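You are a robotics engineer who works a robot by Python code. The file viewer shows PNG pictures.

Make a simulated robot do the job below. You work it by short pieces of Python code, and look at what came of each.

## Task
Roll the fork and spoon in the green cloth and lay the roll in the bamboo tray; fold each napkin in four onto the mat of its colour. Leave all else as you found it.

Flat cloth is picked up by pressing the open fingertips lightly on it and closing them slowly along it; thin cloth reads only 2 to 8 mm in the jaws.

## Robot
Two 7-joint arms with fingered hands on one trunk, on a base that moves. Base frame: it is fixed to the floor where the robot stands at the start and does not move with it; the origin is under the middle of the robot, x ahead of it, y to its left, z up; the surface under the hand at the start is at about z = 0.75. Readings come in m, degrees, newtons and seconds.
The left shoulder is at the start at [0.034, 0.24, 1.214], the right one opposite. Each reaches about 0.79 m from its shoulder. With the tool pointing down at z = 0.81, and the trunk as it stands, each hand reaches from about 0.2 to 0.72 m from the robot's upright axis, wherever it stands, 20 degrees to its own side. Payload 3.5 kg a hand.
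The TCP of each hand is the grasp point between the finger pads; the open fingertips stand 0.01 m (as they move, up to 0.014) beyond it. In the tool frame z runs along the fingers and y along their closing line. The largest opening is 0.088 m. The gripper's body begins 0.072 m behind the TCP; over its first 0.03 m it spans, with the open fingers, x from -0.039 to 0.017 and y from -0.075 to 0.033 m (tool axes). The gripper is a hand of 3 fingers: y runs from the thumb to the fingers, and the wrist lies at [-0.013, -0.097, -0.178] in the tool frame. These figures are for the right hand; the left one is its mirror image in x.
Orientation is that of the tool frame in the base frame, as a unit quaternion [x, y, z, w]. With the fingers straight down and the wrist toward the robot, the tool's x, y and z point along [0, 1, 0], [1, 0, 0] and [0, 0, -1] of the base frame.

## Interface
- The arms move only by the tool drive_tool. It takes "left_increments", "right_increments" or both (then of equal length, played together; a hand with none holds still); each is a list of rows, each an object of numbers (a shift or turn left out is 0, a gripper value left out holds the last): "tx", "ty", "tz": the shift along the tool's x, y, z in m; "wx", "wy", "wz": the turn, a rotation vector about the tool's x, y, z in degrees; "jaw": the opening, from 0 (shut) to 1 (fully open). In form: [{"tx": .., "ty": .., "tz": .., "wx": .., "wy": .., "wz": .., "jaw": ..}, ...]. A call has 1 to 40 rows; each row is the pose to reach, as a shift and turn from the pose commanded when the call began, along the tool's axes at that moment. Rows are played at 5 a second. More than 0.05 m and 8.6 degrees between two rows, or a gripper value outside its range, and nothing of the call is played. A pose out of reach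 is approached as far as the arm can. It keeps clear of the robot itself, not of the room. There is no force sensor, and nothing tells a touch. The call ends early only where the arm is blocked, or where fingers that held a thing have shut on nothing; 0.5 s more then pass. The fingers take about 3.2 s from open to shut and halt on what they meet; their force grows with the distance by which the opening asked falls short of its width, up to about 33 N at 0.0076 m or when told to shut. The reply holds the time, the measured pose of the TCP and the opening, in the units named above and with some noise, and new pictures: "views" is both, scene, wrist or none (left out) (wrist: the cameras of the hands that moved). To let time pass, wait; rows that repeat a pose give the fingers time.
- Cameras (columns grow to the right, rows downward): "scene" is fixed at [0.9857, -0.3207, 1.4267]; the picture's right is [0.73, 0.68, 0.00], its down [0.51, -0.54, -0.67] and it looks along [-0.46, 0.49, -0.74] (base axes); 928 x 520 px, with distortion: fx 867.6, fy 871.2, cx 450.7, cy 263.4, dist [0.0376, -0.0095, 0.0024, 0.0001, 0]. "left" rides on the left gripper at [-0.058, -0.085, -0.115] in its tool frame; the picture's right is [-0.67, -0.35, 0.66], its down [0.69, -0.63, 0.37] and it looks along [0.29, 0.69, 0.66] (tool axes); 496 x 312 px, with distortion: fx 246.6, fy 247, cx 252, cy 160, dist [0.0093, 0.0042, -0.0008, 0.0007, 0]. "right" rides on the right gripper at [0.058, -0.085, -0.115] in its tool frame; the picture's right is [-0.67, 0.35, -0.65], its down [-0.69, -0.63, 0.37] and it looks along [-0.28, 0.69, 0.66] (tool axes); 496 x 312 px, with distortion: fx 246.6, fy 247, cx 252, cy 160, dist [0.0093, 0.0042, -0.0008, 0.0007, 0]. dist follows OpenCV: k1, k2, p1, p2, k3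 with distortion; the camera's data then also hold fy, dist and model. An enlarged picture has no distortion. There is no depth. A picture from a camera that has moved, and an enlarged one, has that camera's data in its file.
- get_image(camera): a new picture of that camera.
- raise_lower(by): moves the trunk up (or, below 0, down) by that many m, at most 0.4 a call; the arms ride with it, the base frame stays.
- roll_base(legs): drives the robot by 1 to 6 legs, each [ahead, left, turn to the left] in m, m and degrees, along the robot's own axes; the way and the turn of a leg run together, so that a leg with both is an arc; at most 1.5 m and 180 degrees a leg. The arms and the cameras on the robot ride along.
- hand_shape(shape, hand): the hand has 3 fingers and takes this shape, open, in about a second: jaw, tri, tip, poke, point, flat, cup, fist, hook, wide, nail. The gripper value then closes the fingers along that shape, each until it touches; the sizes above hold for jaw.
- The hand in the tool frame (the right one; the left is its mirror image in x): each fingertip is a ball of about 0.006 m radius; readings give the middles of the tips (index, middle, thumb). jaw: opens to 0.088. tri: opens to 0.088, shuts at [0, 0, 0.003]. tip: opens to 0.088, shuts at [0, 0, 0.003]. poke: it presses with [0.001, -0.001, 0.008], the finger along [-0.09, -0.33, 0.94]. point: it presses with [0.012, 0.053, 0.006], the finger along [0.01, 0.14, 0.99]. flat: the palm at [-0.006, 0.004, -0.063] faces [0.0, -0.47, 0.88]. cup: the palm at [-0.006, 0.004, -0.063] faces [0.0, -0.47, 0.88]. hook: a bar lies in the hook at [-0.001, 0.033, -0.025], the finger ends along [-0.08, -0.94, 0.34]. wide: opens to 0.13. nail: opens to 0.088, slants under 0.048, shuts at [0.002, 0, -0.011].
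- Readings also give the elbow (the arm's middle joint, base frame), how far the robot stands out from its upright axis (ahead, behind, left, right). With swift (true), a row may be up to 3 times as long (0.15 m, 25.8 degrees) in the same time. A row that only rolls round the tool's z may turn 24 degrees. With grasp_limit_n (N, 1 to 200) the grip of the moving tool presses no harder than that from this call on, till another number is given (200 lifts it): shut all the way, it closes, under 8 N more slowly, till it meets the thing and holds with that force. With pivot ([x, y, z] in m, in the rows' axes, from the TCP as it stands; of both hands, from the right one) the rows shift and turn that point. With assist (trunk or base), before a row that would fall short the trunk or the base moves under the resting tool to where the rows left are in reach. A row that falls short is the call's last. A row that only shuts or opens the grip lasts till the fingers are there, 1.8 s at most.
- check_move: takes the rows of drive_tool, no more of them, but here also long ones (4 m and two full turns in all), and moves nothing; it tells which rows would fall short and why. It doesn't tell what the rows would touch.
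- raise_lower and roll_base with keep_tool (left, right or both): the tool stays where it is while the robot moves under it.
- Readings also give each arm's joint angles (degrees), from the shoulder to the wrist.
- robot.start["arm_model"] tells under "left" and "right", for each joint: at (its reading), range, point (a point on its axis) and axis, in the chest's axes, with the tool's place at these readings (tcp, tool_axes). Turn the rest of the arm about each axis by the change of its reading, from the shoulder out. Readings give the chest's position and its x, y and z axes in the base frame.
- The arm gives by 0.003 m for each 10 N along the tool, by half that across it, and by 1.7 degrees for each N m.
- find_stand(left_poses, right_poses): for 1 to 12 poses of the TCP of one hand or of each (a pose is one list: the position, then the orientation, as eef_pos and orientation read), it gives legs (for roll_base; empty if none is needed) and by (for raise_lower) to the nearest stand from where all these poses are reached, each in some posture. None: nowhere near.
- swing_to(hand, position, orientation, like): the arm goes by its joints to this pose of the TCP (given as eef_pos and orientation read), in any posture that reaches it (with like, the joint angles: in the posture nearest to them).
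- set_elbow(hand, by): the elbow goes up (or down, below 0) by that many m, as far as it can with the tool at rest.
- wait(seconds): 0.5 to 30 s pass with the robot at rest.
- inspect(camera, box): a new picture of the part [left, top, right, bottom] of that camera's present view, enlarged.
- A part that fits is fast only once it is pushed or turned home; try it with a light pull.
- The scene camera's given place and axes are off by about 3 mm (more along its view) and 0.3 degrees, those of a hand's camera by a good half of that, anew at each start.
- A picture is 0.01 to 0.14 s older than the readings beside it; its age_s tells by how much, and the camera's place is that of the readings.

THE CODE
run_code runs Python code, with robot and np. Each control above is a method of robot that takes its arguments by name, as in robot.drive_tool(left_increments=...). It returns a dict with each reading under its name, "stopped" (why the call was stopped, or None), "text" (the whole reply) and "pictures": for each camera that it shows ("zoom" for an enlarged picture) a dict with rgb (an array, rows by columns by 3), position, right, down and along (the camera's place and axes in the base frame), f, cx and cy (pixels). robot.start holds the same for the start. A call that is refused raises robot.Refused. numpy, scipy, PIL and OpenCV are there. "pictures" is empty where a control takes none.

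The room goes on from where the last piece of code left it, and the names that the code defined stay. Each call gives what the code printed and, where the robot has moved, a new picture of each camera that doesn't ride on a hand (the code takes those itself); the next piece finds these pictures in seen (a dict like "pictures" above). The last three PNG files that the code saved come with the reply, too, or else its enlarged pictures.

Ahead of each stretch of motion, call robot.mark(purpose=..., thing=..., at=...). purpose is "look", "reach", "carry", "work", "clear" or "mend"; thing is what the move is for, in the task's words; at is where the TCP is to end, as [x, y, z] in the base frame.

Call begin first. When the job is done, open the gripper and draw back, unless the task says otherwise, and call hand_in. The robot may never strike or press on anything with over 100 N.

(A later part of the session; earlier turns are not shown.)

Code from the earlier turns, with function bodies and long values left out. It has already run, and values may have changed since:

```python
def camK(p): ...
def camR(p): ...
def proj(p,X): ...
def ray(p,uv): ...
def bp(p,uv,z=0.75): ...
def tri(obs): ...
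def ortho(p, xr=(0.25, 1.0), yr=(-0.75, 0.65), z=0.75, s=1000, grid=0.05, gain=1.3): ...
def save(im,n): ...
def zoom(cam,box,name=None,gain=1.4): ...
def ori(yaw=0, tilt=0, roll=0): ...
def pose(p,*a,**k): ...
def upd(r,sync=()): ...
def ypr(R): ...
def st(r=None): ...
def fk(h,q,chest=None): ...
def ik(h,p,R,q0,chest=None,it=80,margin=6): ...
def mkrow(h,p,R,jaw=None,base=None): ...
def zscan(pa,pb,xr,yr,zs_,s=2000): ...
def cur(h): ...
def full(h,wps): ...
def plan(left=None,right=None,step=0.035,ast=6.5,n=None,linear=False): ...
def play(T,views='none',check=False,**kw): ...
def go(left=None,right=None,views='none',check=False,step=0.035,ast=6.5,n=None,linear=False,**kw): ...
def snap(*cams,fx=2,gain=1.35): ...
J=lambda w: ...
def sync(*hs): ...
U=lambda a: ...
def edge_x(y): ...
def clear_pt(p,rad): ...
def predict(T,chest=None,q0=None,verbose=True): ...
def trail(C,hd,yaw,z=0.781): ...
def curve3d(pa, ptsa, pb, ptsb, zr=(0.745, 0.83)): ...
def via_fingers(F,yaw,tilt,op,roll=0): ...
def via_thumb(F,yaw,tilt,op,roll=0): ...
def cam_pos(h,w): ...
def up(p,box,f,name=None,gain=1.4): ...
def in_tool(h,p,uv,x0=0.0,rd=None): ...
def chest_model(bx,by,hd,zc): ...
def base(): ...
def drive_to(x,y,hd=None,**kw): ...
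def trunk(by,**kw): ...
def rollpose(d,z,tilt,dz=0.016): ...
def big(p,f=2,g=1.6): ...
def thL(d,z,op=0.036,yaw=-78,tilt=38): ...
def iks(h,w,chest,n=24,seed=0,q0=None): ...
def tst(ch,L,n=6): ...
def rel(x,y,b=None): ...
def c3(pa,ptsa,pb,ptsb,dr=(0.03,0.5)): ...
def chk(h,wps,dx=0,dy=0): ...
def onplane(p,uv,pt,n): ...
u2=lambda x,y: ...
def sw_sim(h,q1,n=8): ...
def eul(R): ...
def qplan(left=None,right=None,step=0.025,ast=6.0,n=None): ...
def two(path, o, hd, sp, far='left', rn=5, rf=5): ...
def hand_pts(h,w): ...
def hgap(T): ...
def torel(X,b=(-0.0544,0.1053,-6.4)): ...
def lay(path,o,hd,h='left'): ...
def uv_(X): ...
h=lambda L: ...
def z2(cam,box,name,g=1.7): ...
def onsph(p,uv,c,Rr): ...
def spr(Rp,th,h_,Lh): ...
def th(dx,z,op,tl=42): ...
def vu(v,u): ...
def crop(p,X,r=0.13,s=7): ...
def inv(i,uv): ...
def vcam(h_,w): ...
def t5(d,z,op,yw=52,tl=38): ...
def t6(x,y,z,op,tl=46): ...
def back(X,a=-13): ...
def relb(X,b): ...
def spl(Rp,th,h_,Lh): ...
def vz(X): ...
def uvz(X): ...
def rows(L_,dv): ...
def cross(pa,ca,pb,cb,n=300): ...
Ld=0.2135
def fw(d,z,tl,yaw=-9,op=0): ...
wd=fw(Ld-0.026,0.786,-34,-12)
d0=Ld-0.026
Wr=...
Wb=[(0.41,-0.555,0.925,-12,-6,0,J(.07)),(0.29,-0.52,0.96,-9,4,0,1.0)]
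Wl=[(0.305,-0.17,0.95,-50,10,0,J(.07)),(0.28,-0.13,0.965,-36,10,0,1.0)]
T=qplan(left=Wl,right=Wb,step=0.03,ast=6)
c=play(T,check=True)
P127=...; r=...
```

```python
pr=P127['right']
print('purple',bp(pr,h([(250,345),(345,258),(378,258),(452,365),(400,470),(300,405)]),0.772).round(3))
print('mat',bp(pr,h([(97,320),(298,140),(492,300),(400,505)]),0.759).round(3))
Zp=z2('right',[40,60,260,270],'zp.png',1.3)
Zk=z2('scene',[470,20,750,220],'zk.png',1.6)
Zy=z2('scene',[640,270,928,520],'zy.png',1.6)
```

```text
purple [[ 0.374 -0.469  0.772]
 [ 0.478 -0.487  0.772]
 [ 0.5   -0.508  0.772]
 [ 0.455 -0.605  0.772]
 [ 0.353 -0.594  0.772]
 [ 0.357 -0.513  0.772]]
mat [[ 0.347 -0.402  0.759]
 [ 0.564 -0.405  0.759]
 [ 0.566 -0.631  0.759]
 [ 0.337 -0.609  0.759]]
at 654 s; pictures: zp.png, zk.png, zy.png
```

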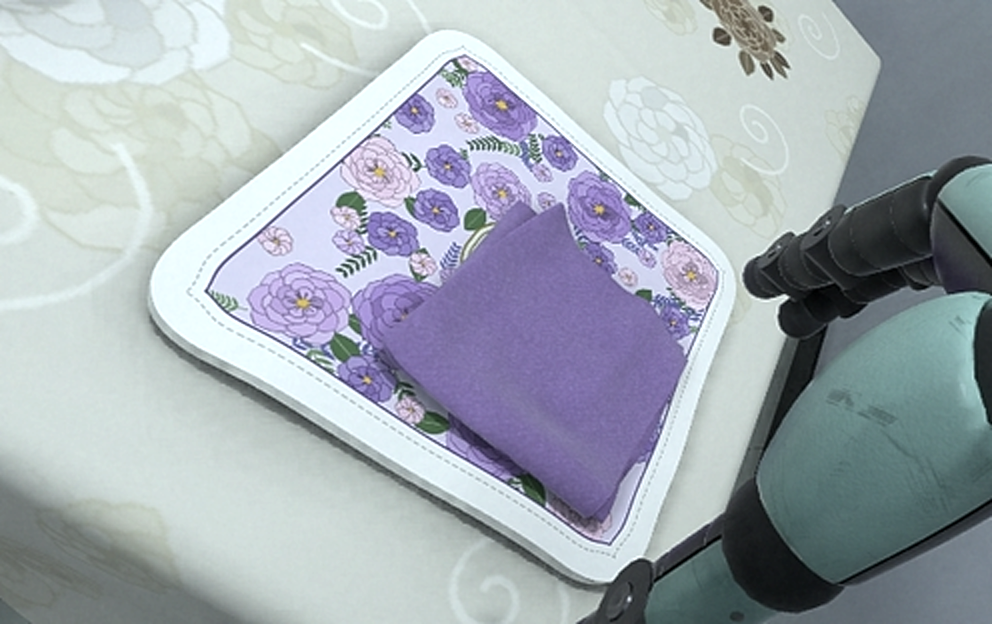

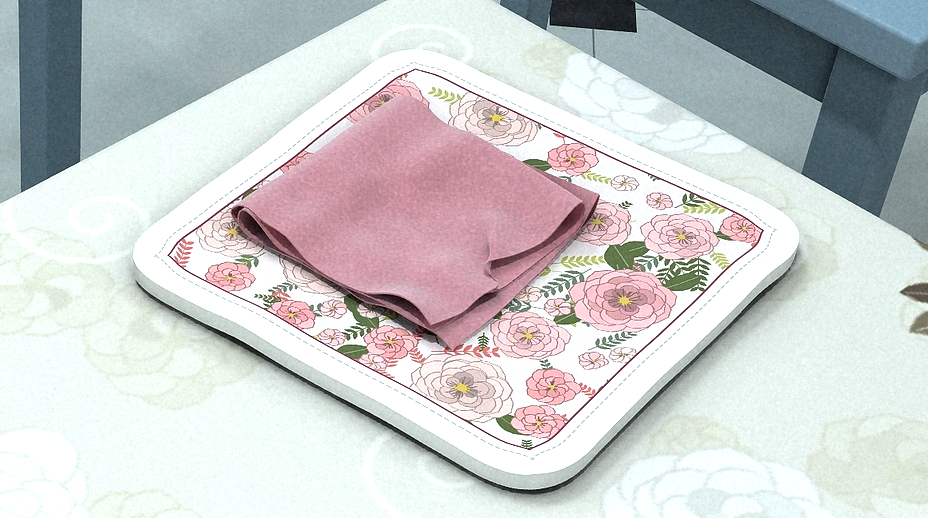

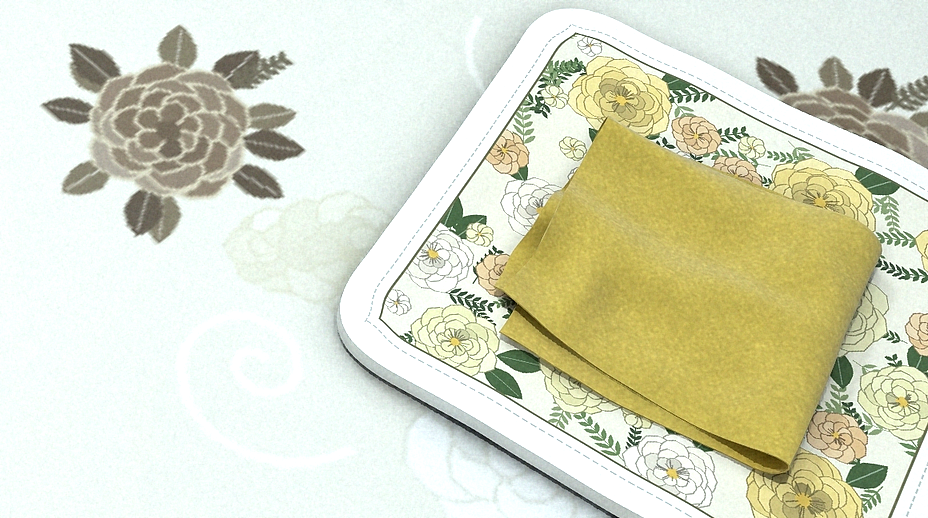

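Request:
hand_in()

```text
Handed in.
```

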